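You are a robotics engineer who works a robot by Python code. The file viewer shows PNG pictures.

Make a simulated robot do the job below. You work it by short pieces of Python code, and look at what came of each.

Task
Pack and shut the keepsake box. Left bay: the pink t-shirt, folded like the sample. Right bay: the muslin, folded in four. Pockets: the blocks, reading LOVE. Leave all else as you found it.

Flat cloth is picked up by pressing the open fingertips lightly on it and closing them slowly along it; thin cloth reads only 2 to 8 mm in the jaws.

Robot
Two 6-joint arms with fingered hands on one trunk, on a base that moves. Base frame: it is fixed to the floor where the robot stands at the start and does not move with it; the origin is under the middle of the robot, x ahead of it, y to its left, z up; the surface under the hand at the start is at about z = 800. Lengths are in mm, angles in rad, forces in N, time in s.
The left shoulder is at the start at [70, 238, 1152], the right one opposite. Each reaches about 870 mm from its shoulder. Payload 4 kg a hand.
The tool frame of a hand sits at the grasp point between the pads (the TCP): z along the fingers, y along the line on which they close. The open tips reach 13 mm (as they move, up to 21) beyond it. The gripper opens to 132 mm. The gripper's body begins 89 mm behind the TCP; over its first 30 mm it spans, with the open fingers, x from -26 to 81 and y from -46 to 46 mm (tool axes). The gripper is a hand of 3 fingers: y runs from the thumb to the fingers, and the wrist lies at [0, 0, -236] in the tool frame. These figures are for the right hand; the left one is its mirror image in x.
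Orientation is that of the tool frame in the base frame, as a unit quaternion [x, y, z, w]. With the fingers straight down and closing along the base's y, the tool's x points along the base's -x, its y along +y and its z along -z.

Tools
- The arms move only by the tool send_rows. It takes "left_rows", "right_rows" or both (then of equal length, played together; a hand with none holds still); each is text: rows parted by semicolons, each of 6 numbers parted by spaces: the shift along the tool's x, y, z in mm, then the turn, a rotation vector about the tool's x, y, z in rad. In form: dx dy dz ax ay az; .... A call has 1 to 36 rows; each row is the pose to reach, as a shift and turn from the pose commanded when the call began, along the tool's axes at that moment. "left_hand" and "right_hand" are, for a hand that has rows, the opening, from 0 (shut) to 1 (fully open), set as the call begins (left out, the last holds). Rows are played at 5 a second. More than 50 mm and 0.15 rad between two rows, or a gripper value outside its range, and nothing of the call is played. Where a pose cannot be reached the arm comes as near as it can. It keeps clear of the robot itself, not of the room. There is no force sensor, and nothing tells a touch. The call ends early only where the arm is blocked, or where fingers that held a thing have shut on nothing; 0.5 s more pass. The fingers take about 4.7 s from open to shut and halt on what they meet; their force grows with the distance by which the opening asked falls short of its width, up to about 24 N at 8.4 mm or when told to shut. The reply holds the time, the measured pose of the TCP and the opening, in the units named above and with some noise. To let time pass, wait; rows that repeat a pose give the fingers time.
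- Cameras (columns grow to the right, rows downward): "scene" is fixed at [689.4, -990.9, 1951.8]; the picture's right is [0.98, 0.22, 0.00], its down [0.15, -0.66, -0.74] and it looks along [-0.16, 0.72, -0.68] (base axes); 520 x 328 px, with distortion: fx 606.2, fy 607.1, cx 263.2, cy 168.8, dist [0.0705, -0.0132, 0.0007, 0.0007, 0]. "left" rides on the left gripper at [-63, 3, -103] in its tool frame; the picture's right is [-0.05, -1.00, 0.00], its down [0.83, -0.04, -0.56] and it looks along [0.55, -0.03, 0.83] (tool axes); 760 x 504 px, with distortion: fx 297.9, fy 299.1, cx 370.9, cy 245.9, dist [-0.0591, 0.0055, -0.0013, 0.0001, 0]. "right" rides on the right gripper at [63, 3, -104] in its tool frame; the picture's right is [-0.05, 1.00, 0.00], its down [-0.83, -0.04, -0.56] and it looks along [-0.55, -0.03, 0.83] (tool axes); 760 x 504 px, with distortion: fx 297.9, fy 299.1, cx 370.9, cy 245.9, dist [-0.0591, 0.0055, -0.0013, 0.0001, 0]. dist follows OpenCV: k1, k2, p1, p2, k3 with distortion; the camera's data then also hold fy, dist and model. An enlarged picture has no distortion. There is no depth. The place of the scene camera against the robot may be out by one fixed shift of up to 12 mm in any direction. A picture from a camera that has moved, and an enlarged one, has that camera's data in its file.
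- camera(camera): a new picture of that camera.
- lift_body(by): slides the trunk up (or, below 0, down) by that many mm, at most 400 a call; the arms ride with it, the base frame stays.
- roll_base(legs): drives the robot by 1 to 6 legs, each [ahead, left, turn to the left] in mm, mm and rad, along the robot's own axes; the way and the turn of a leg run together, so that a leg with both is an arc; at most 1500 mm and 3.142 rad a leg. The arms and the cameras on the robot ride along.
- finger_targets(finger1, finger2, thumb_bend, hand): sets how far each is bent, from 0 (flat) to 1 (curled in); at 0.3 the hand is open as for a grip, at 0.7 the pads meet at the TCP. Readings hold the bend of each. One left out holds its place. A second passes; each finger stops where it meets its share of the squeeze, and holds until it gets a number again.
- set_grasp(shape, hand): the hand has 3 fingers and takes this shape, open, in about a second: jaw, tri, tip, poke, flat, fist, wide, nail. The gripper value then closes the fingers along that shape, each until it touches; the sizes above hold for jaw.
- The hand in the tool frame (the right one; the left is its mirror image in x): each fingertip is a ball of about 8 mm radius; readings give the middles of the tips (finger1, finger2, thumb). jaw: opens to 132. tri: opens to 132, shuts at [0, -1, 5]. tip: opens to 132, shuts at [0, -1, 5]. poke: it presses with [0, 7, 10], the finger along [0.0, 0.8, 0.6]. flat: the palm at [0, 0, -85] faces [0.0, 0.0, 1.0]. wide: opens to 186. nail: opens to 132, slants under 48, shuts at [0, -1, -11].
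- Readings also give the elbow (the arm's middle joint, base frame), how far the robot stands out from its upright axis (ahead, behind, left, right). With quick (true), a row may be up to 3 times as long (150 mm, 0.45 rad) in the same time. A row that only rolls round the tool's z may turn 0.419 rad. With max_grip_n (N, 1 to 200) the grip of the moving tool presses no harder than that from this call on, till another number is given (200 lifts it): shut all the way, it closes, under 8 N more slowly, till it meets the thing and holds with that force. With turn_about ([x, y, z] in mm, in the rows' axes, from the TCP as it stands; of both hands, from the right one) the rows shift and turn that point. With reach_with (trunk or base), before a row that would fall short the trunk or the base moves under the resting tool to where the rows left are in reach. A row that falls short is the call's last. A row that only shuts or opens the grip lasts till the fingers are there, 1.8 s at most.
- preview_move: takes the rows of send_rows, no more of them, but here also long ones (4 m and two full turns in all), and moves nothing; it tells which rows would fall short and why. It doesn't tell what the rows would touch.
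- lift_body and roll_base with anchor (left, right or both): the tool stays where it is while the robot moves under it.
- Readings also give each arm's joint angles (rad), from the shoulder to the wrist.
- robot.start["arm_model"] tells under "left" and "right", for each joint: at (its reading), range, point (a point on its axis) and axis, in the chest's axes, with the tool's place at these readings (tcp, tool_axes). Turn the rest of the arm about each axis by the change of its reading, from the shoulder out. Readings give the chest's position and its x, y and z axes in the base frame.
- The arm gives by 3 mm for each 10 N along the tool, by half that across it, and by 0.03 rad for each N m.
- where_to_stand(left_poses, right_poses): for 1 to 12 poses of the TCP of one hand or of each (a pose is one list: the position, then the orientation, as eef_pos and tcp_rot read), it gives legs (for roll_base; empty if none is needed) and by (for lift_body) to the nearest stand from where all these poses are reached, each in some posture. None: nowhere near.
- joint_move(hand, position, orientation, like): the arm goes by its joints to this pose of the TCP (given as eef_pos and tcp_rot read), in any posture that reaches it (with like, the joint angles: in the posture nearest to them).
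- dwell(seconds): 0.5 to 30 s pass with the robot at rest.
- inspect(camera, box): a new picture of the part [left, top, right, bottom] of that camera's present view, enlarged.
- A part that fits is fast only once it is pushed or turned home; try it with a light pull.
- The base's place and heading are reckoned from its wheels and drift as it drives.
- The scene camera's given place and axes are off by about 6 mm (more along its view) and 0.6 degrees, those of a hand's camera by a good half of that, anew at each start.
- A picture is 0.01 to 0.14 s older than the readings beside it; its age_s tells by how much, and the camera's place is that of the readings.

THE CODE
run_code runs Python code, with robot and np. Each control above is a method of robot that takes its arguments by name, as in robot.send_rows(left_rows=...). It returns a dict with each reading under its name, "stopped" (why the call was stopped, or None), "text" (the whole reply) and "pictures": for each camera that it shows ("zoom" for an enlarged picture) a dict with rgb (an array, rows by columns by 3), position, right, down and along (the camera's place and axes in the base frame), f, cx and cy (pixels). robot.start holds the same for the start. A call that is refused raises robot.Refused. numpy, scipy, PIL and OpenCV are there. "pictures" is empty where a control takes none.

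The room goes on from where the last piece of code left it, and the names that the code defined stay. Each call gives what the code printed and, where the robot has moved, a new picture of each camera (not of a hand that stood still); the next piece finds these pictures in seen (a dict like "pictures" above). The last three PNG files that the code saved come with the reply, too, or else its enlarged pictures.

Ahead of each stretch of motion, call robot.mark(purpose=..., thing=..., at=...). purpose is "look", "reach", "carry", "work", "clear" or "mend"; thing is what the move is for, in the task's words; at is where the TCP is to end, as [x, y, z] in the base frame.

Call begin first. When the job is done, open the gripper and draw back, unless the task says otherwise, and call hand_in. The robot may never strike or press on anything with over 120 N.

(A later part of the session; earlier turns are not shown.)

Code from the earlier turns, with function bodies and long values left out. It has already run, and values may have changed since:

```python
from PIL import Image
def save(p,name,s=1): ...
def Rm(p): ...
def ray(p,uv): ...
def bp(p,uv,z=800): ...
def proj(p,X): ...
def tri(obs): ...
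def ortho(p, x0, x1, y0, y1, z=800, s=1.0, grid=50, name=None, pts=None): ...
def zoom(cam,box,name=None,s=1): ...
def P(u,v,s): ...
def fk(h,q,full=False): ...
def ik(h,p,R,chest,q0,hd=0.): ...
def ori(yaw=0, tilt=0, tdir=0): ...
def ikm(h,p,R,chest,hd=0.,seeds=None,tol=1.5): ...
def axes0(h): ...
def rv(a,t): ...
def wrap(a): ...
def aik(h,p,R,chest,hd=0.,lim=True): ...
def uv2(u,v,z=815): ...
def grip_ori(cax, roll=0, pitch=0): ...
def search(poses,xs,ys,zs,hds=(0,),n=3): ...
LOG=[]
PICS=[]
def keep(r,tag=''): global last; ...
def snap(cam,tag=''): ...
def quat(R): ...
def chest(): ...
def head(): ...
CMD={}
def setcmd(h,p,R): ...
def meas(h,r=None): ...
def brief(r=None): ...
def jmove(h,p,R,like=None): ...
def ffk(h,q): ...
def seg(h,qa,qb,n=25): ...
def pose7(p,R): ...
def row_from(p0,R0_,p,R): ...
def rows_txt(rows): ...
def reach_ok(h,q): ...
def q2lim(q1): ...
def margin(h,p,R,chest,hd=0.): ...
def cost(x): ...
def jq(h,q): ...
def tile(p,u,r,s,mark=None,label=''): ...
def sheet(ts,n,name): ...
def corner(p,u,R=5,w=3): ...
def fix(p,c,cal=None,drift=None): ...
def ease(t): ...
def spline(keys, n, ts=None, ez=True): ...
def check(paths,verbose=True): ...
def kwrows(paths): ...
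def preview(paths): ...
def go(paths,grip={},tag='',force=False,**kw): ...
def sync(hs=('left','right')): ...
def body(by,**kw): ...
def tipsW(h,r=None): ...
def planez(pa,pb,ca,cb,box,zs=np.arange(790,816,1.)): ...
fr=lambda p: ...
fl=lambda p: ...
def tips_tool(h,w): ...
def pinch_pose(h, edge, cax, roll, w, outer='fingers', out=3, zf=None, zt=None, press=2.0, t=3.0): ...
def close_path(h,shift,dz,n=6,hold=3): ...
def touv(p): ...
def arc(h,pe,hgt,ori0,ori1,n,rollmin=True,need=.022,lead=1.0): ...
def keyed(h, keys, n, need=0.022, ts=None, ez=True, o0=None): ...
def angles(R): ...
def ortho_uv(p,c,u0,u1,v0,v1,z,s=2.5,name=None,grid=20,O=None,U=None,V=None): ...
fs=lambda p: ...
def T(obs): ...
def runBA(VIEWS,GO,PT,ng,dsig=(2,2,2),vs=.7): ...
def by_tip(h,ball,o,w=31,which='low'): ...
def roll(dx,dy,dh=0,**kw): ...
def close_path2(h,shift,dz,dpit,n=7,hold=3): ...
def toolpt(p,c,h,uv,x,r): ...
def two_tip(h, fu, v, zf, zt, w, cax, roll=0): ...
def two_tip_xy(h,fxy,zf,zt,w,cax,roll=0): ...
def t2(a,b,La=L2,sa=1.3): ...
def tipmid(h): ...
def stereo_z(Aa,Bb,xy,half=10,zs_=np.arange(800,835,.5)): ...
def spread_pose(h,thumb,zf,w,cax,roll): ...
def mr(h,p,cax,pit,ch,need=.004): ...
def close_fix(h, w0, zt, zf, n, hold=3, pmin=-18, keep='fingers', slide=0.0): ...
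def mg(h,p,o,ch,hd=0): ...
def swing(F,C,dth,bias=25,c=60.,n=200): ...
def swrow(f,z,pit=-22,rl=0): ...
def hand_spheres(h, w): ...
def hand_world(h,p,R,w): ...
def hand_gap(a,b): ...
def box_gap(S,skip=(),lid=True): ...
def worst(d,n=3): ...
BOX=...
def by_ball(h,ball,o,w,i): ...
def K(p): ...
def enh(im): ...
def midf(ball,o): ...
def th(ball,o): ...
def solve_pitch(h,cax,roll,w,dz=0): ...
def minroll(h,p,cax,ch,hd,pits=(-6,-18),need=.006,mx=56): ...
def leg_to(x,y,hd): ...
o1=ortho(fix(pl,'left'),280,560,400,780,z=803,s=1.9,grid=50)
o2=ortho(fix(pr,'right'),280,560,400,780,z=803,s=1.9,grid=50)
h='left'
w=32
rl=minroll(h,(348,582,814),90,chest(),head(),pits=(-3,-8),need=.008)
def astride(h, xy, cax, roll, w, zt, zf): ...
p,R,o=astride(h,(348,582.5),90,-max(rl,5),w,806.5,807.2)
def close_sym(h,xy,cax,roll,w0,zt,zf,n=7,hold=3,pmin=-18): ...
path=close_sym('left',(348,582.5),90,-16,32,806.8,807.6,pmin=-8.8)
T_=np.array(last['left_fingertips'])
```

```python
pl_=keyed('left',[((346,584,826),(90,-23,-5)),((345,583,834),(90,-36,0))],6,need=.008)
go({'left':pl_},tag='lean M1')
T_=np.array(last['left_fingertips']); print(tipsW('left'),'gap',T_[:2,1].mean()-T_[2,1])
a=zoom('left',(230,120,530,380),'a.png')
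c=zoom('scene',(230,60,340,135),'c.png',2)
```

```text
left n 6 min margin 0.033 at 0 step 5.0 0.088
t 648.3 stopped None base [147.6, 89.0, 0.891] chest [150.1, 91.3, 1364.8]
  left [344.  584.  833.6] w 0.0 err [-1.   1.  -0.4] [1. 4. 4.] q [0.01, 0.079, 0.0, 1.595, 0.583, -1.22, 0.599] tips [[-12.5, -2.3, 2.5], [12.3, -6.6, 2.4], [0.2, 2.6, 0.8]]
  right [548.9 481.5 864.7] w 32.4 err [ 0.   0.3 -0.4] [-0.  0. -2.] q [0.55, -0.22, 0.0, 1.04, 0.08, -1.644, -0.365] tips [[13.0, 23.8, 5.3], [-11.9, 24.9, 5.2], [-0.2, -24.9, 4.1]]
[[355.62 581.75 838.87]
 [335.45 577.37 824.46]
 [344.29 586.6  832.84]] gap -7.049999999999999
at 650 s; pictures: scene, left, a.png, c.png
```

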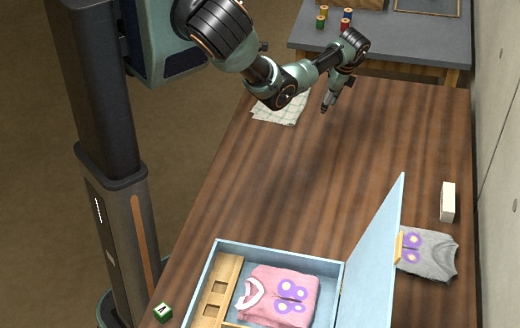

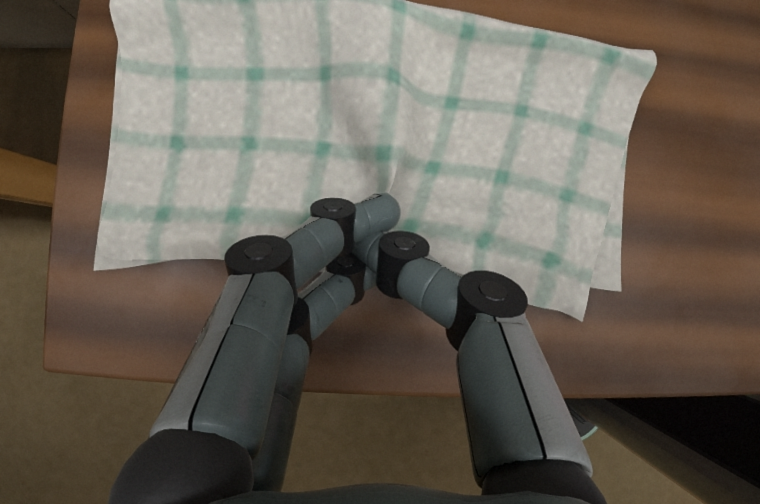

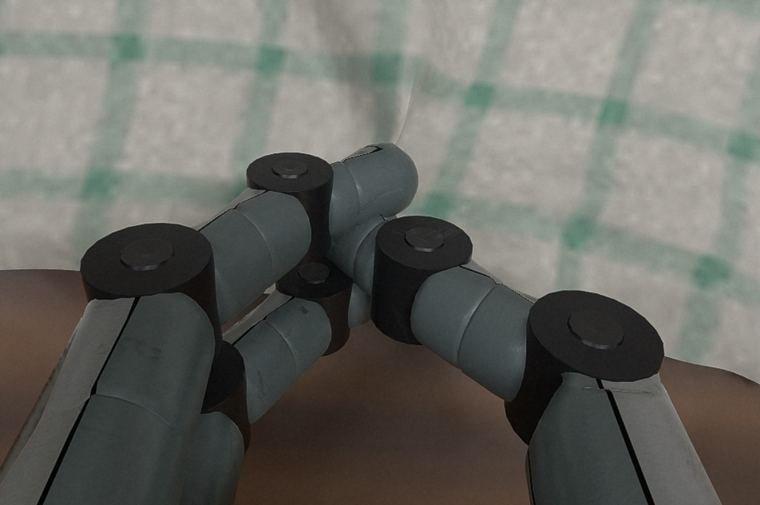

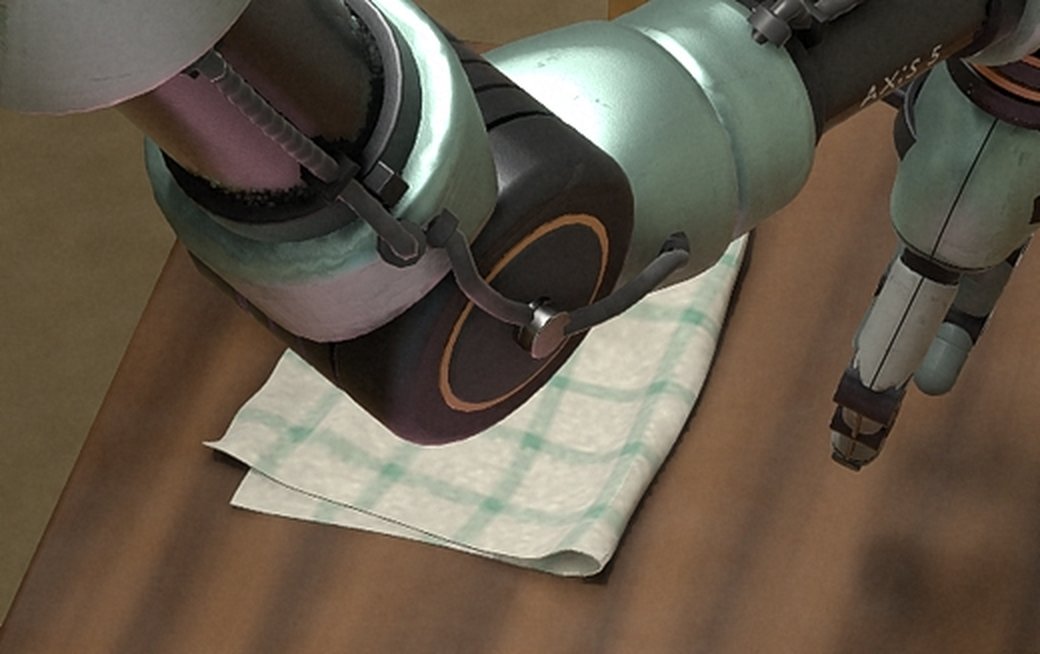

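```python
L=[x for x in PICS if x[1]=='left']; print([(x[0]) for x in L[-6:]])
p1=fix([x for x in L if x[0]=='pinch M1'][-1][2],'left'); p2=fix([x for x in L if x[0]=='lean M1'][-1][2],'left')
for nm,u1,u2 in [('s5 row1',(503,243),(483,243)),('s4 row2',(388,148),(384,155)),('s5 row2',(455,145),(436,168)),('s3 row2',(322,122),(324,147)),('s2 row1',(229,197),(240,218))]:
    print(nm,tri([(p1,u1),(p2,u2)]),bp(p1,u1,804),bp(p2,u2,804))
o1=ortho(p1,280,520,400,780,z=803,s=1.9,grid=50); o2=ortho(p2,280,520,400,780,z=803,s=1.9,grid=50)
Image.fromarray(np.hstack([o1,o2])).save('o.png')
a=zoom('left',(320,150,440,300),'a.png')
```

```text
['', '', '', '', '', '']
Traceback (most recent call last):
  File "code242", line 2, in <module>
    p1=fix([x for x in L if x[0]=='pinch M1'][-1][2],'left'); p2=fix([x for x in L if x[0]=='lean M1'][-1][2],'left')
           ~~~~~~~~~~~~~~~~~~~~~~~~~~~~~~~~~~^^^^
IndexError: list index out of range
at 650 s; pictures: none, as the robot has not moved
```

```python
print([(x[0],x[1]) for x in PICS[-8:]]); print(LOG[-2][0],list(LOG[-2][1].keys())[:40] if isinstance(LOG[-2][1],dict) else type(LOG[-2][1]))
p2=fix(snap('left'),'left')
o2=ortho(p2,280,520,400,780,z=803,s=2.4,grid=50,name='o.png')
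a=zoom('left',(320,150,440,300),'a.png')
```

```text
[('', 'right'), ('', 'left'), ('', 'right'), ('', 'left'), ('', 'right'), ('', 'scene'), ('', 'left'), ('', 'right')]
pinch M1 ['stopped', 'text', 'clock', 'left_eef_pos', 'left_tcp_rot', 'left_grip_width', 'left_shape', 'left_bend', 'left_fingertips', 'left_joint angles', 'left_elbow', 'right_eef_pos', 'right_tcp_rot', 'right_grip_width', 'right_shape', 'right_bend', 'right_fingertips', 'right_joint angles', 'right_elbow', "left joints allow a turn about the tool's z of", 'trunk travel left (down, up)', 'robot x, y, heading', 'stands out', 'chest position', 'chest axes']
at 653 s; pictures: o.png, a.png
```

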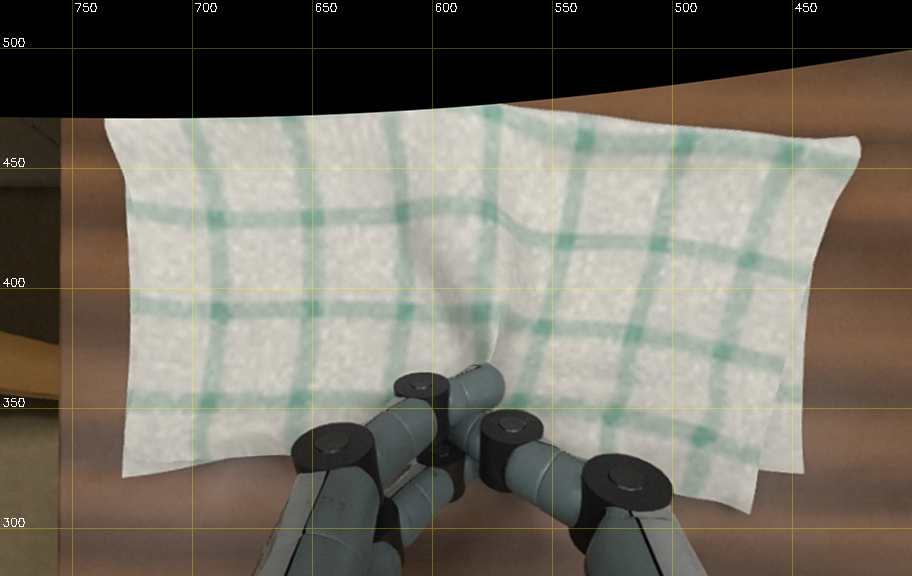

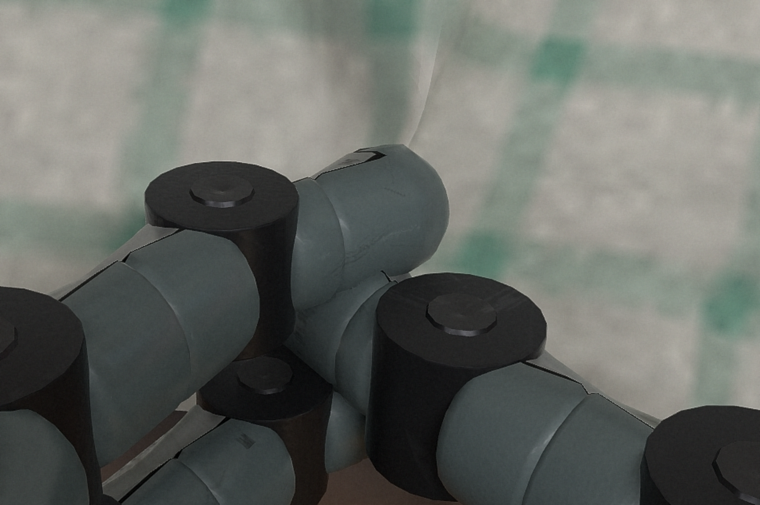

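```python
for th_ in (49,47,46,45,44,43):
    hd=np.radians(th_); ch=np.array([147.6+2.5*np.cos(hd),89+2.5*np.sin(hd),1365])
    print(th_,[margin('left',np.array([352,588,z]),grip_ori(90,-r,-2),ch,hd)[0] for z,r in ((813,0),(813,3),(813,6),(840,3),(840,8))])
for th_ in (58,60,62,64):
    hd=np.radians(th_); ch=np.array([147.6+2.5*np.cos(hd),89+2.5*np.sin(hd),1365])
    print(th_,'right',[margin('right',np.array([464,580,z]),grip_ori(90,r,-2),ch,hd)[0] for z,r in ((813,0),(813,3),(813,6),(840,3),(840,8))],'left',minroll('left',(350,588,826),90,ch,hd,pits=(0,)),minroll('left',(350,588,826),90,ch,hd,pits=(8,)))
```

```text
49 [0.008, 0.019, 0.036, 0.009, 0.042]
47 [0.04, 0.056, 0.076, 0.048, 0.084]
46 [0.057, 0.076, 0.096, 0.07, 0.106]
45 [0.076, 0.096, 0.116, 0.091, 0.128]
44 [0.096, 0.116, 0.137, 0.113, 0.151]
43 [0.117, 0.137, 0.159, 0.135, 0.175]
58 right [-0.052, -1, -1, -0.078, -0.028] left 26 12
60 right [-0.058, -0.03, 0.001, -0.067, -0.02] left 30 20
62 right [-0.049, -0.023, 0.005, -0.052, -0.005] left 36 26
64 right [-0.035, -0.009, 0.019, -0.033, 0.014] left 40 32
at 653 s; pictures: none, as the robot has not moved
```

```python
robot.mark(purpose='mend',thing='muslin',at=[353,588,813])
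roll(0,0,-0.055,anchor='left')
h='left'; w=34
p,R,o=astride(h,(353,588),90,-2,w,806.8,807.0); print(p,o,margin(h,p,R,chest(),head())[0])
go({h:keyed(h,[((349,586,846),(90,-20,-1)),(p+[0,0,30],(90,-4,o[2]))],8,need=.006)},{h:w},tag='reopen over M1')
p2=fix(snap('left'),'left'); o2=ortho(p2,280,480,420,760,z=803,s=2.8,grid=50,name='o.png')
```

```text
t 654.4 stopped None base [147.4, 91.6, 0.843] chest [150.3, 91.1, 1364.8]
  left [344.  583.6 833.1] w 0.0 err [0. 0. 0.] [0. 0. 0.] q [-0.038, 0.154, 0.0, 1.634, 0.644, -1.18, 0.646] tips [[-12.5, -2.3, 2.5], [12.3, -6.6, 2.4], [0.2, 2.6, 0.8]]
  right [569.9 459.  864.5] w 32.4 err [0. 0. 0.] [0. 0. 0.] q [0.55, -0.22, 0.0, 1.038, 0.08, -1.644, -0.365] tips [[13.0, 23.8, 5.3], [-11.9, 24.9, 5.2], [-0.2, -24.9, 4.1]]
[352.84 588.52 811.62] (90, -2, np.float64(-1.599999999999767)) 0.032
left n 8 min margin 0.032 at 7 step 4.2 0.095
t 657.2 stopped None base [147.4, 91.6, 0.845] chest [151.1, 91.4, 1364.8]
  left [352.6 588.5 841.7] w 34.7 err [-0.24 -0.02  0.08] [2. 2. 1.] q [0.236, -0.129, 0.0, 1.48, -0.096, -1.644, 0.745] tips [[-12.2, 25.0, 6.0], [11.6, 25.4, 5.1], [-0.1, -25.9, 3.8]]
  right [570.  459.3 864.4] w 32.4 err [ 0.1  0.3 -0.1] [0. 0. 0.] q [0.55, -0.22, 0.0, 1.042, 0.08, -1.646, -0.365] tips [[13.0, 23.8, 5.3], [-11.9, 24.9, 5.2], [-0.2, -24.9, 4.1]]
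at 657 s; pictures: scene, right, left, o.png
```

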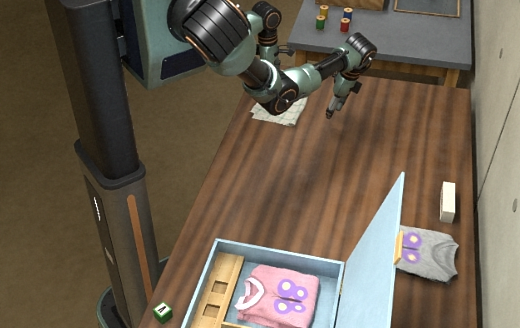

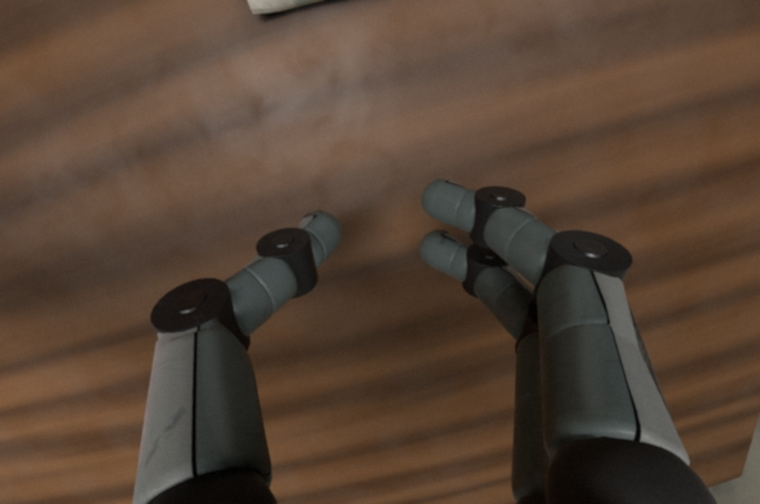

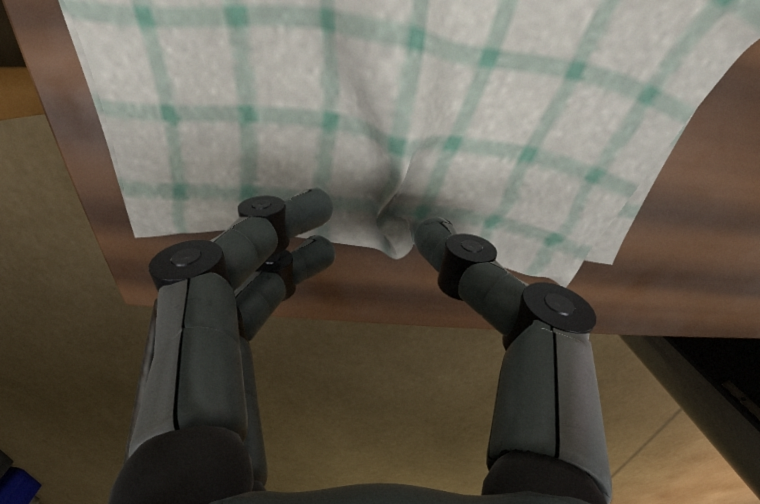

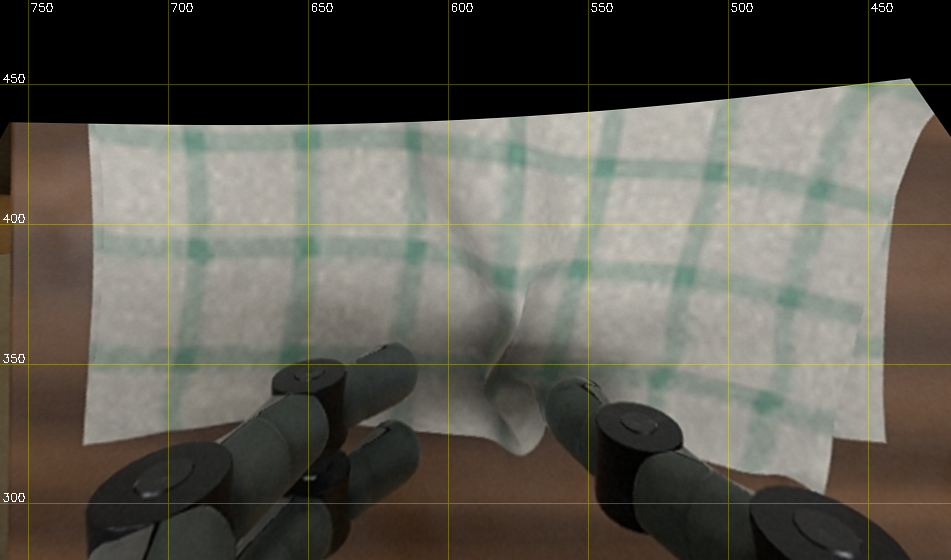

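```python
h='left'; w=34
p,R,o=astride(h,(353,590),90,-2,w,807.0,807.2)
go({h:keyed(h,[(p,o)],4,need=.006)},tag='on M1 again'); print(tipsW(h))
path=close_sym(h,(353,590),90,-2,w,807.3,807.8,pmin=-4)
go({h:path},{h:0},tag='pinch M1 again')
T_=np.array(last['left_fingertips']); print(tipsW('left'),'gap',T_[:2,1].mean()-T_[2,1])
a=zoom('left',(250,80,510,340),'a.png')
```

```text
left n 4 min margin 0.031 at 0 step 9.3 0.011
t 658.4 stopped None base [147.4, 91.6, 0.845] chest [150.1, 89.8, 1365.0]
  left [353.4 590.2 815.2] w 35.5 err [ 0.56 -0.32  3.38] [ 0.  3. -1.] q [0.267, -0.131, 0.0, 1.351, -0.122, -1.576, 0.757] tips [[-12.2, 25.0, 6.0], [11.6, 25.4, 5.1], [-0.1, -25.9, 3.8]]
  right [569.4 458.4 864.8] w 32.4 err [-0.5 -0.6  0.3] [ 2. -0.  2.] q [0.55, -0.22, 0.0, 1.038, 0.08, -1.644, -0.365] tips [[13.0, 23.8, 5.3], [-11.9, 24.9, 5.2], [-0.2, -24.9, 4.1]]
[[365.82 615.33 810.3 ]
 [342.01 615.76 810.45]
 [353.58 564.42 810.68]]
left n 10 min margin 0.014 at 5 step 0.5 0.01
t 660.9 stopped None base [147.4, 91.7, 0.845] chest [150.7, 90.4, 1364.8]
  left [353.4 590.9 815.5] w 0.0 err [0.56 0.57 2.9 ] [2. 3. 1.] q [0.243, -0.148, 0.0, 1.382, -0.171, -1.552, 0.757] tips [[-11.8, 2.9, 6.0], [12.2, 4.4, 5.0], [-0.4, -7.9, 4.4]]
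  right [570.1 459.  864.7] w 32.4 err [0.2 0.  0.2] [ 2. -0. -0.] q [0.552, -0.22, 0.0, 1.038, 0.08, -1.644, -0.365] tips [[13.0, 23.8, 5.3], [-11.9, 24.9, 5.2], [-0.2, -24.9, 4.1]]
[[365.38 594.21 810.1 ]
 [341.36 595.66 810.44]
 [353.95 583.34 810.56]] gap 11.55
at 661 s; pictures: scene, left, a.png
```

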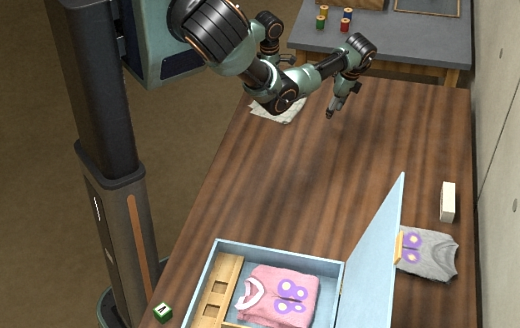

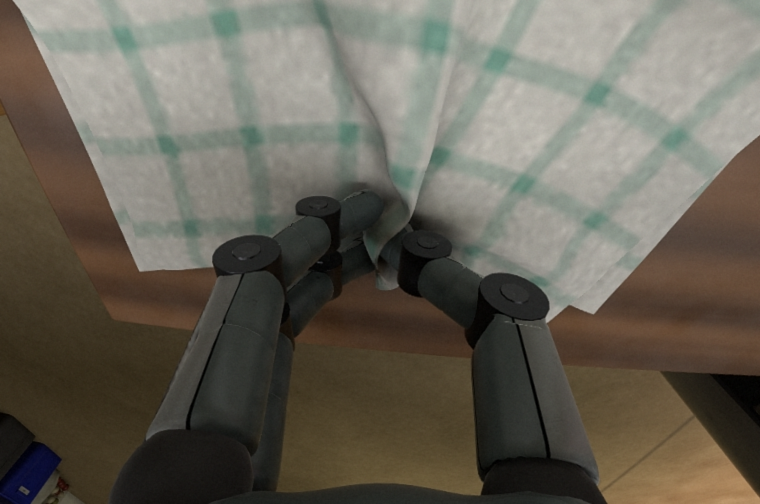

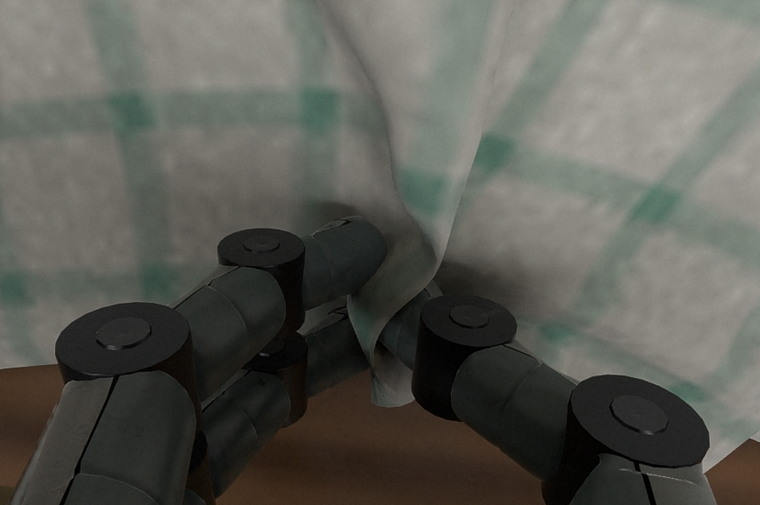

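```python
robot.mark(purpose='work',thing='muslin',at=[352,590,826])
pl_=keyed('left',[((353,590,820),(90,-16,2)),((352,590,826),(90,-34,9))],7,need=.008)
go({'left':pl_},tag='lean M1 again')
T_=np.array(last['left_fingertips']); print(tipsW('left'),'gap',T_[:2,1].mean()-T_[2,1])
a=zoom('left',(230,120,530,380),'a.png')
p2=fix(snap('left'),'left'); o2=ortho(p2,280,520,400,780,z=803,s=2.4,grid=50,name='o.png')
for th_ in (62,63,64,65,66):
    hd=np.radians(th_); ch=np.array([147.4+2.5*np.cos(hd),91.7+2.5*np.sin(hd),1365])
    print(th_,margin('left',*CMD['left'],ch,hd)[0],[margin('right',np.array([462,580,z]),grip_ori(90,r,-2),ch,hd)[0] for z,r in ((813,0),(813,3),(813,6),(840,3),(840,8))])
```

```text
left n 7 min margin 0.037 at 0 step 2.7 0.115
t 663.4 stopped None base [147.4, 91.6, 0.845] chest [150.4, 91.4, 1364.8]
  left [352.7 589.4 826.4] w 0.0 err [ 0.7 -0.6  0.4] [-3.  0. -3.] q [0.086, 0.168, 0.0, 1.478, 0.723, -1.295, 0.681] tips [[-12.8, 4.8, 5.8], [12.2, 4.4, 5.0], [0.4, -7.2, 4.2]]
  right [569.7 459.4 864.6] w 32.4 err [-0.2  0.4  0.1] [0. 0. 0.] q [0.55, -0.22, 0.0, 1.04, 0.08, -1.646, -0.365] tips [[13.0, 23.8, 5.3], [-11.9, 24.9, 5.2], [-0.2, -24.9, 4.1]]
[[366.57 594.47 827.95]
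 [345.38 592.01 814.87]
 [354.69 581.69 823.89]] gap 11.8
62 0.052 [-0.059, -0.032, -0.004, -0.06, -0.013]
63 0.038 [-0.052, -0.025, 0.002, -0.051, -0.004]
64 0.023 [-0.044, -0.017, 0.01, -0.041, 0.006]
65 0.01 [-0.035, -0.008, 0.019, -0.03, 0.017]
66 -0.004 [-0.026, 0.001, 0.028, -0.019, 0.028]
at 664 s; pictures: scene, left, a.png, o.png
```

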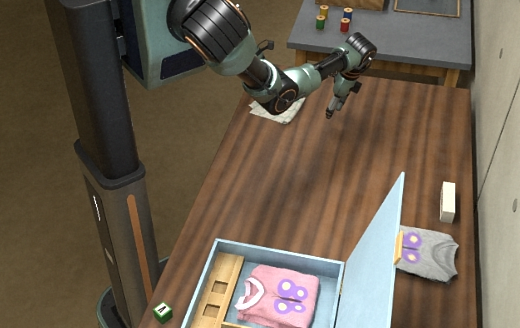

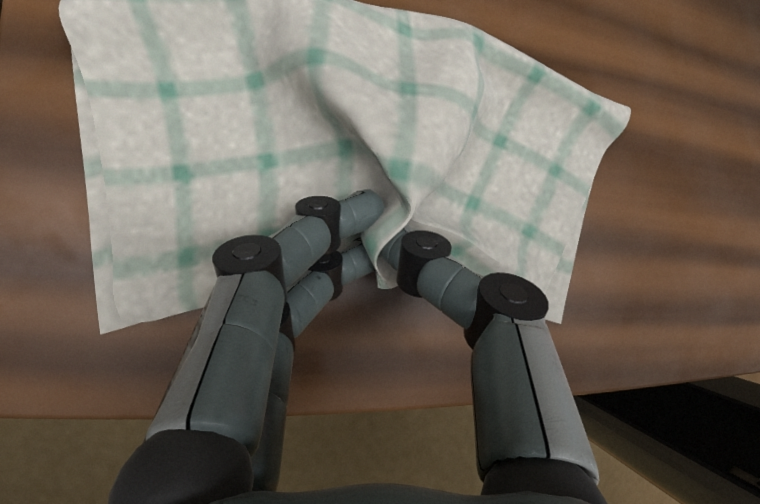

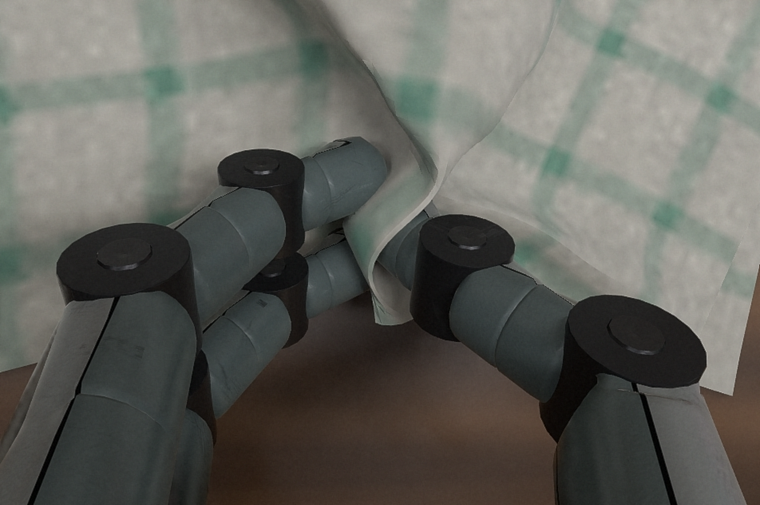

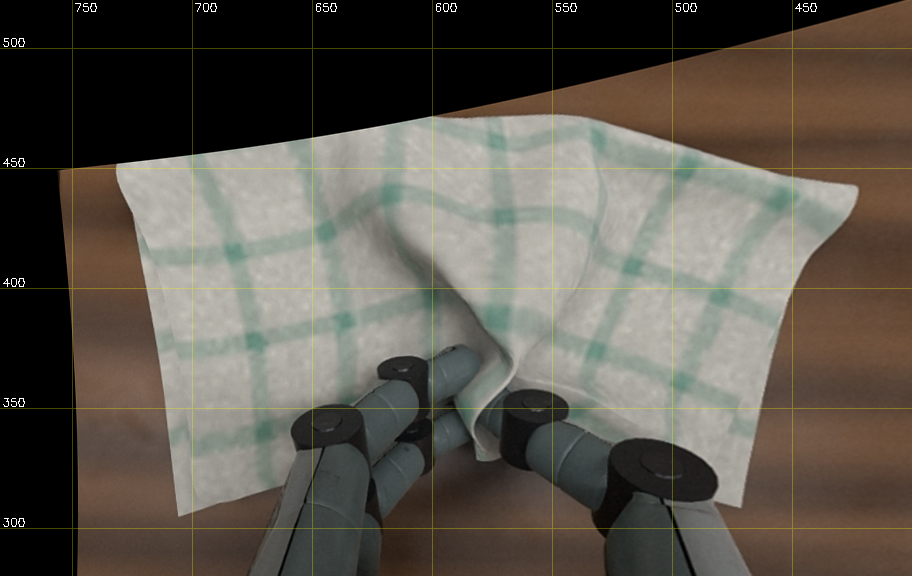

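```python
res=[]
for bx in (140,150,158):
  for by in (60,70,80,90,100):
    for th_ in np.arange(62,72,1.):
        hd=np.radians(th_); ch=np.array([bx+2.5*np.cos(hd),by+2.5*np.sin(hd),1365])
        ml=margin('left',np.array([352,590,827.]),grip_ori(90,-36,10),ch,hd)[0]
        m1=margin('right',np.array([460,577,813.]),grip_ori(90,3,-2),ch,hd)[0]
        m2=margin('right',np.array([460,577,845.]),grip_ori(90,7,-2),ch,hd)[0]
        res.append((min(ml,m1,m2),bx,by,th_,ml,m1,m2))
res.sort(reverse=True); print(*res[:10],sep='\n')
```

```text
(0.056, 140, 60, np.float64(67.0), 0.056, 0.058, 0.076)
(0.053, 150, 60, np.float64(68.0), 0.053, 0.056, 0.065)
(0.05, 150, 60, np.float64(67.0), 0.066, 0.05, 0.055)
(0.048, 158, 60, np.float64(69.0), 0.049, 0.048, 0.058)
(0.044, 150, 60, np.float64(66.0), 0.078, 0.044, 0.046)
(0.044, 140, 60, np.float64(68.0), 0.044, 0.076, 0.086)
(0.043, 140, 70, np.float64(66.0), 0.048, 0.043, 0.051)
(0.042, 150, 60, np.float64(69.0), 0.042, 0.064, 0.075)
(0.04, 158, 60, np.float64(68.0), 0.062, 0.04, 0.048)
(0.038, 158, 60, np.float64(70.0), 0.038, 0.056, 0.07)
at 664 s; pictures: none, as the robot has not moved
```

```python
b0=np.array(last['robot x, y, heading'],float); b1=np.array([145,62,np.radians(67)])
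def ride(pose,b0,b1):
    Rz=rv((0,0,1),b1[2]-b0[2]); return (Rz@(pose[0]-[b0[0],b0[1],0])+[b1[0],b1[1],0],Rz@pose[1])
for f in (0,.25,.5,.75,1):
    b=b0+(b1-b0)*f; pr_=ride(CMD['right'],b0,b); ch=np.array([b[0]+2.5*np.cos(b[2]),b[1]+2.5*np.sin(b[2]),1365])
    print(f,pr_[0],angles(pr_[1]),hand_gap(hand_world('left',*CMD['left'],0),hand_world('right',*pr_,32)),margin('left',*CMD['left'],ch,b[2])[0])
```

```text
0 [569.9 459.  864.5] [75.81 15.2  -2.99] 202.4 0.317
0.25 [538.15 484.62 864.5 ] [80.46 15.2  -2.99] 163.7 0.226
0.5 [503.83 507.6  864.5 ] [85.1  15.2  -2.99] 125.1 0.146
0.75 [467.16 527.76 864.5 ] [89.75 15.2  -2.99] 87.8 0.09
1 [428.37 544.9  864.5 ] [94.39 15.2  -2.99] 51.4 0.042
at 664 s; pictures: none, as the robot has not moved
```

```python
robot.mark(purpose='reach',thing='muslin',at=[460,577,813])
roll(*leg_to(145,62,np.radians(67)),anchor='left')
p1=fix(snap('left'),'left'); p2=fix(snap('right'),'right')
o1=ortho(p1,280,520,400,780,z=803,s=1.9,grid=50); o2=ortho(p2,280,520,400,780,z=803,s=1.9,grid=50)
Image.fromarray(np.hstack([o1,o2])).save('o.png')
```

```text
t 667.0 stopped None base [146.8, 56.5, 1.159] chest [147.7, 61.4, 1364.8]
  left [354.5 587.4 826.5] w 0.0 err [0. 0. 0.] [0. 0. 0.] q [0.449, -0.164, 0.0, 0.981, 0.461, -1.302, 0.426] tips [[-12.8, 4.8, 5.8], [12.2, 4.4, 5.0], [0.4, -7.2, 4.2]]
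  right [428.9 542.8 864.8] w 32.4 err [0. 0. 0.] [0. 0. 0.] q [0.548, -0.22, 0.0, 1.044, 0.079, -1.646, -0.365] tips [[13.0, 23.8, 5.3], [-11.9, 24.9, 5.2], [-0.2, -24.9, 4.1]]
at 667 s; pictures: scene, right, o.png
```

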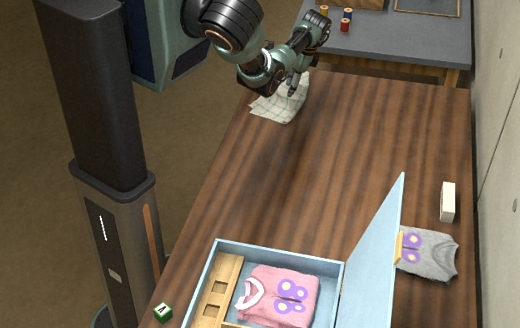

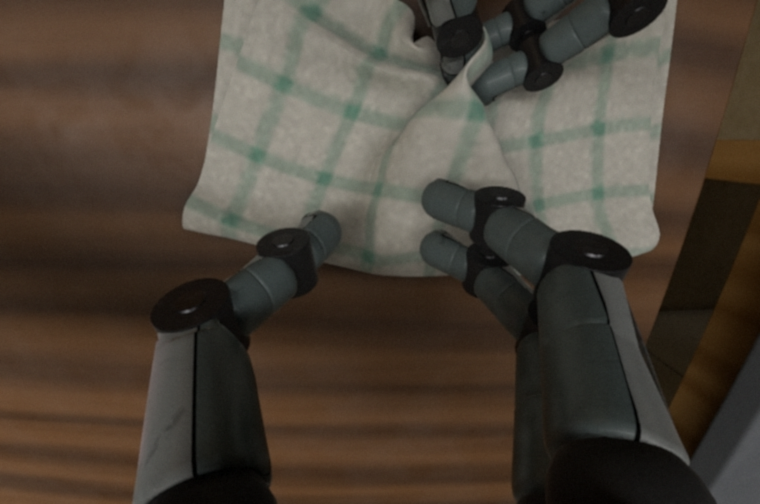

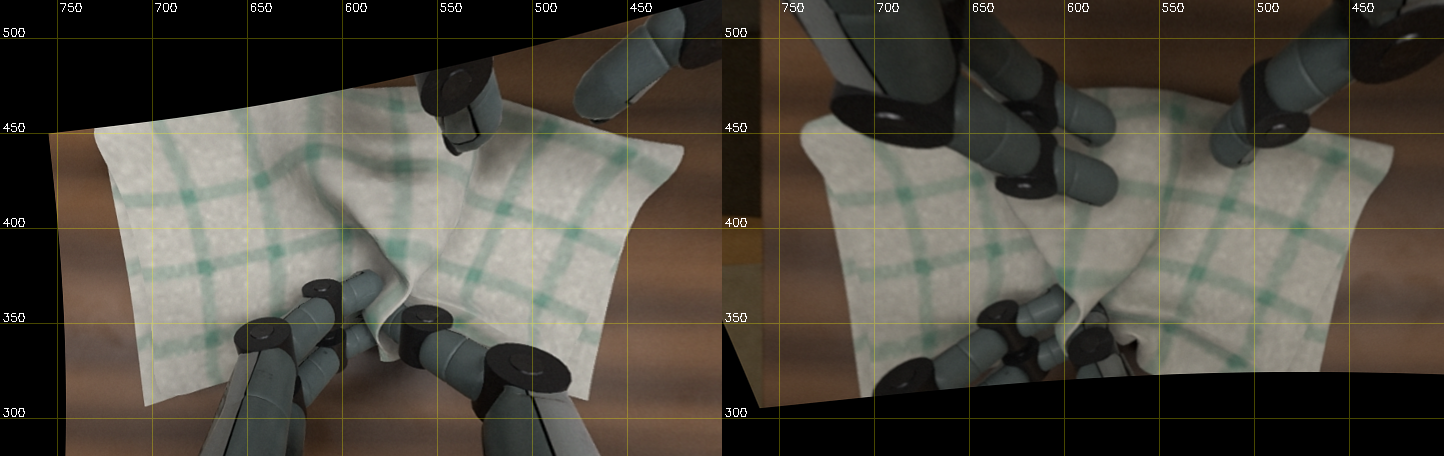

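```python
h='right'; w=44
p,R,o=astride(h,(460,579),90,2,w,807.0,807.2); print(p,o,margin(h,p,R,chest(),head())[0])
path=keyed(h,[(p+[-2,-2,34],(90,5,o[2])),(p+[0,0,12],o),(p,o)],9,need=.008,ts=[0,.45,.75,1])
print(min(hand_gap(hand_world('left',*CMD['left'],0),hand_world('right',*q,w)) for q in path))
go({h:path},{h:w},tag='on M2'); print(tipsW(h))
b=zoom('right',(200,40,560,340),'b.png')
```

```text
[460.16 579.55 811.82] (90, 2, np.float64(-1.2999999999997627)) 0.013
19.6
right n 9 min margin 0.013 at 8 step 14.6 0.056
t 669.4 stopped None base [146.8, 56.5, 1.159] chest [147.1, 61.2, 1364.9]
  left [354.3 587.4 826.4] w 0.0 err [-0.2  0.  -0.1] [0. 0. 0.] q [0.45, -0.164, 0.0, 0.979, 0.461, -1.302, 0.426] tips [[-12.8, 4.8, 5.8], [12.2, 4.4, 5.0], [0.4, -7.2, 4.2]]
  right [460.3 581.3 815. ] w 44.9 err [0.14 1.75 3.18] [-3. -1. -6.] q [0.82, -0.241, 0.0, 0.429, -0.133, -1.253, -0.187] tips [[11.7, 29.6, 4.7], [-12.0, 29.4, 4.4], [0.7, -31.3, 4.0]]
[[448.64 611.05 811.29]
 [472.33 610.71 810.78]
 [459.27 550.09 810.4 ]]
at 669 s; pictures: scene, right, b.png
```

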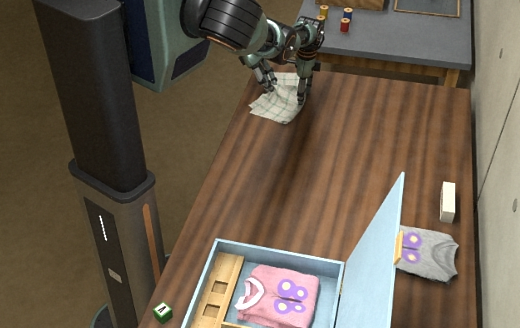

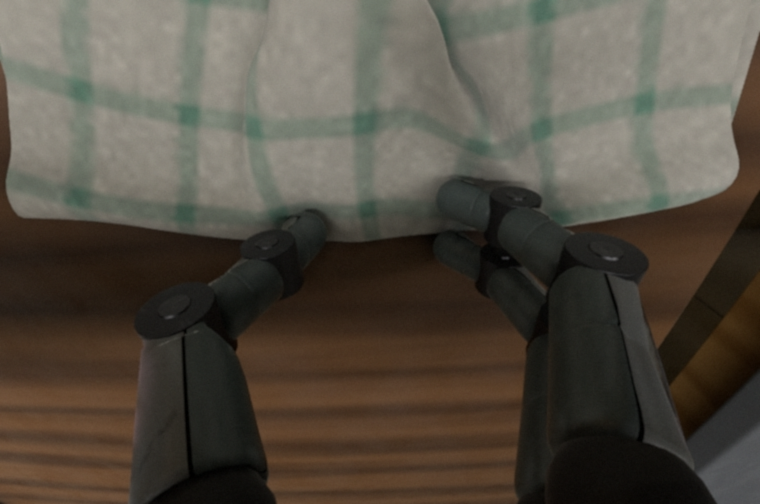

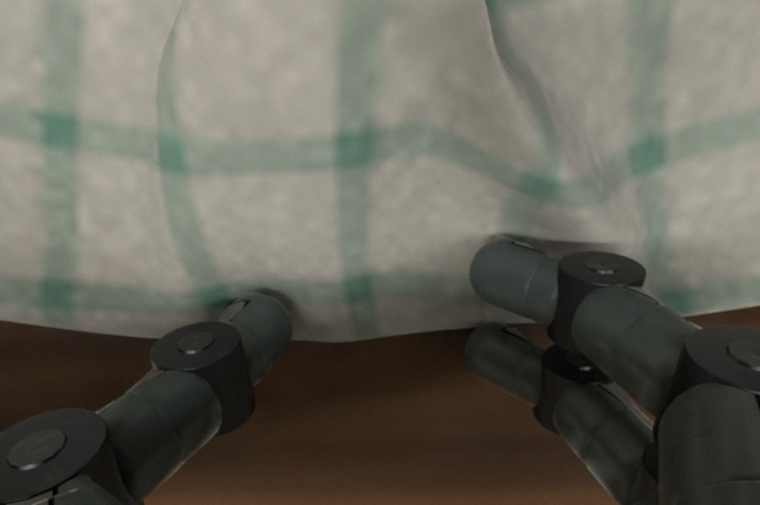

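```python
path=close_sym('right',(460,579),90,0,44,807.4,807.6,n=8,pmin=-4)
robot.mark(purpose='work',thing='muslin',at=path[-1][0].tolist())
go({'right':path},{'right':0},tag='pinch M2')
T_=np.array(last['right_fingertips']); print(tipsW('right'),'gap',T_[:2,1].mean()-T_[2,1])
b=zoom('right',(200,40,560,340),'b.png'); a=snap('left'); save(a,'a.png')
```

```text
right n 11 min margin 0.011 at 0 step 0.2 0.035
t 672.0 stopped None base [146.8, 56.5, 1.159] chest [147.1, 61.2, 1364.8]
  left [354.6 587.3 826.6] w 0.0 err [ 0.1 -0.1  0.1] [0. 0. 0.] q [0.45, -0.164, 0.0, 0.979, 0.461, -1.302, 0.426] tips [[-12.8, 4.8, 5.8], [12.2, 4.4, 5.0], [0.4, -7.2, 4.2]]
  right [460.  580.9 814.5] w 2.7 err [0.   1.53 2.47] [-1.  2. -4.] q [0.716, -0.257, 0.0, 0.611, -0.185, -1.285, -0.194] tips [[12.1, 4.3, 5.4], [-11.8, 1.0, 2.9], [0.2, -10.9, 2.2]]
[[447.91 585.57 809.4 ]
 [471.8  582.03 811.64]
 [459.75 570.16 811.63]] gap 13.55
at 672 s; pictures: scene, right, b.png, a.png
```

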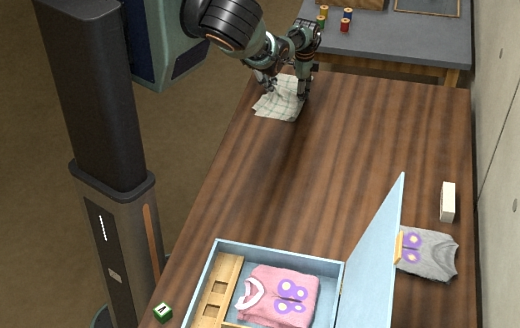

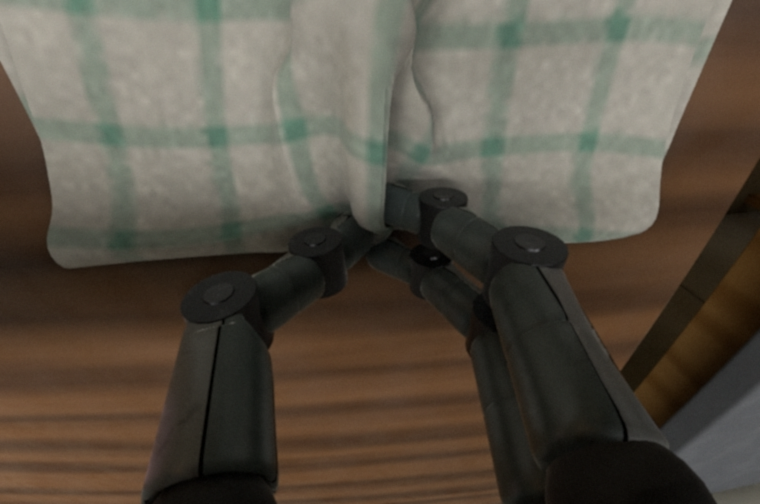

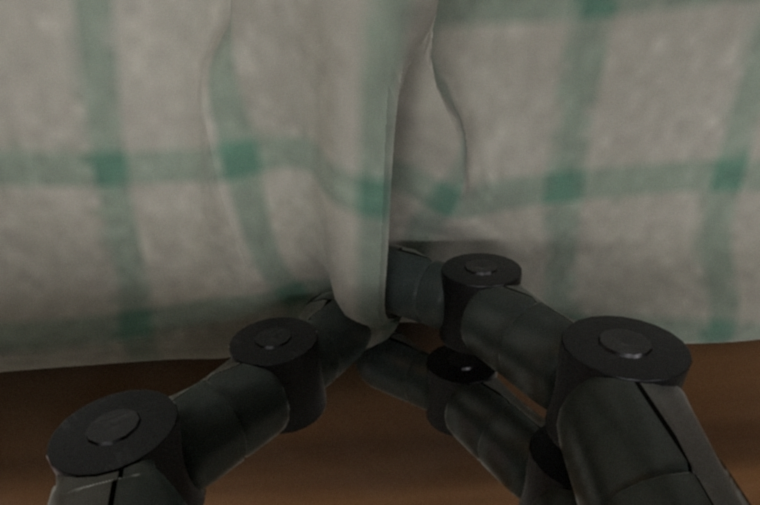

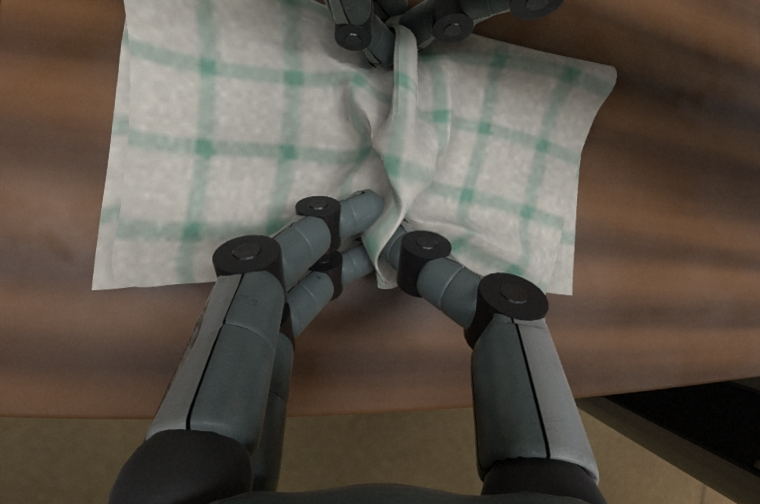

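```python
YL,YR=-352.,-460.
def mroll(h,p,pit,ch,need=.008):
    sg=1 if h=='right' else -1
    for k in range(0,56):
        if margin(h,np.array(p,float),grip_ori(0,sg*k,pit),np.array(ch,float),0)[0]>=need: return k
    return 99
for bx,cz in [(50,1490),(50,1440),(20,1440),(0,1400),(-20,1400),(20,1400),(20,1490)]:
    for by in (-440,-425,-410):
        ch=(bx+2,by+2.5,cz)
        print(bx,cz,by,[ (mroll('left',(x,YL,z),pit,ch),mroll('right',(x,YR,z),pit,ch)) for x,z,pit in ((640,1015,-22),(655,935,-20),(580,885,-22),(515,828,-25))])
print(BOX)
```

```text
50 1490 -440 [(22, 37), (15, 28), (21, 36), (21, 36)]
50 1490 -425 [(26, 33), (18, 25), (24, 32), (24, 32)]
50 1490 -410 [(29, 30), (22, 22), (28, 29), (28, 29)]
50 1440 -440 [(23, 39), (18, 32), (23, 39), (24, 39)]
50 1440 -425 [(27, 35), (21, 29), (27, 35), (27, 35)]
50 1440 -410 [(30, 31), (25, 25), (30, 31), (31, 32)]
20 1440 -440 [(19, 34), (13, 26), (22, 36), (22, 38)]
20 1440 -425 [(23, 30), (16, 23), (25, 33), (26, 34)]
20 1440 -410 [(26, 27), (19, 20), (29, 30), (30, 30)]
0 1400 -440 [(17, 32), (11, 24), (22, 36), (23, 39)]
0 1400 -425 [(20, 28), (14, 21), (25, 33), (27, 35)]
0 1400 -410 [(24, 25), (17, 18), (29, 29), (31, 31)]
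-20 1400 -440 [(13, 28), (5, 19), (19, 33), (23, 38)]
-20 1400 -425 [(17, 24), (9, 16), (23, 30), (26, 34)]
-20 1400 -410 [(20, 21), (12, 13), (26, 27), (30, 30)]
20 1400 -440 [(20, 35), (15, 29), (23, 39), (24, 40)]
20 1400 -425 [(23, 31), (18, 25), (27, 35), (28, 36)]
20 1400 -410 [(27, 28), (22, 22), (31, 31), (32, 32)]
20 1490 -440 [(18, 32), (9, 21), (19, 32), (20, 34)]
20 1490 -425 [(21, 29), (12, 18), (23, 29), (23, 31)]
20 1490 -410 [(25, 25), (15, 16), (26, 26), (27, 27)]
{'left': ((375, 681), (-110.5, -103), (801, 864.5)), 'right': ((375, 681), (-511, -503), (801, 864.5)), 'front': ((375, 383), (-511, -103), (801, 864.5)), 'back': ((673, 681), (-511, -103), (801, 864.5)), 'div': ((443, 674), (-310, -303), (801, 842)), 'rail': ((383, 445), (-511, -103), (801, 822)), 'floor': ((375, 681), (-511, -103), (795, 807)), 'table': ((262, 975), (-589, 763), (700, 801.3))}
at 672 s; pictures: none, as the robot has not moved
```

```python
robot.mark(purpose='carry',thing='muslin',at=[460,580,940])
body(125)
for h in ('left','right'):
    T_=np.array(last[h+'_fingertips']); print(h,'gap',T_[:2,1].mean()-T_[2,1])
c=zoom('scene',(220,30,360,140),'c.png',2)
```

```text
t 674.4 stopped None base [146.8, 56.5, 1.159] chest [147.9, 62.8, 1489.7]
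  left [355.5 588.5 950.3] w 0.0 err [0. 0. 0.] [0. 0. 0.] q [0.45, -0.164, 0.0, 0.976, 0.461, -1.299, 0.426] tips [[-12.8, 4.8, 5.8], [12.2, 4.4, 5.0], [0.4, -7.2, 4.2]]
  right [459.6 579.7 935.8] w 2.0 err [0. 0. 0.] [0. 0. 0.] q [0.707, -0.257, 0.0, 0.614, -0.187, -1.281, -0.194] tips [[11.7, 3.0, 4.2], [-11.8, 1.0, 2.9], [0.2, -10.9, 2.2]]
left gap 11.8
right gap 12.9
at 675 s; pictures: scene, right, left, c.png
```

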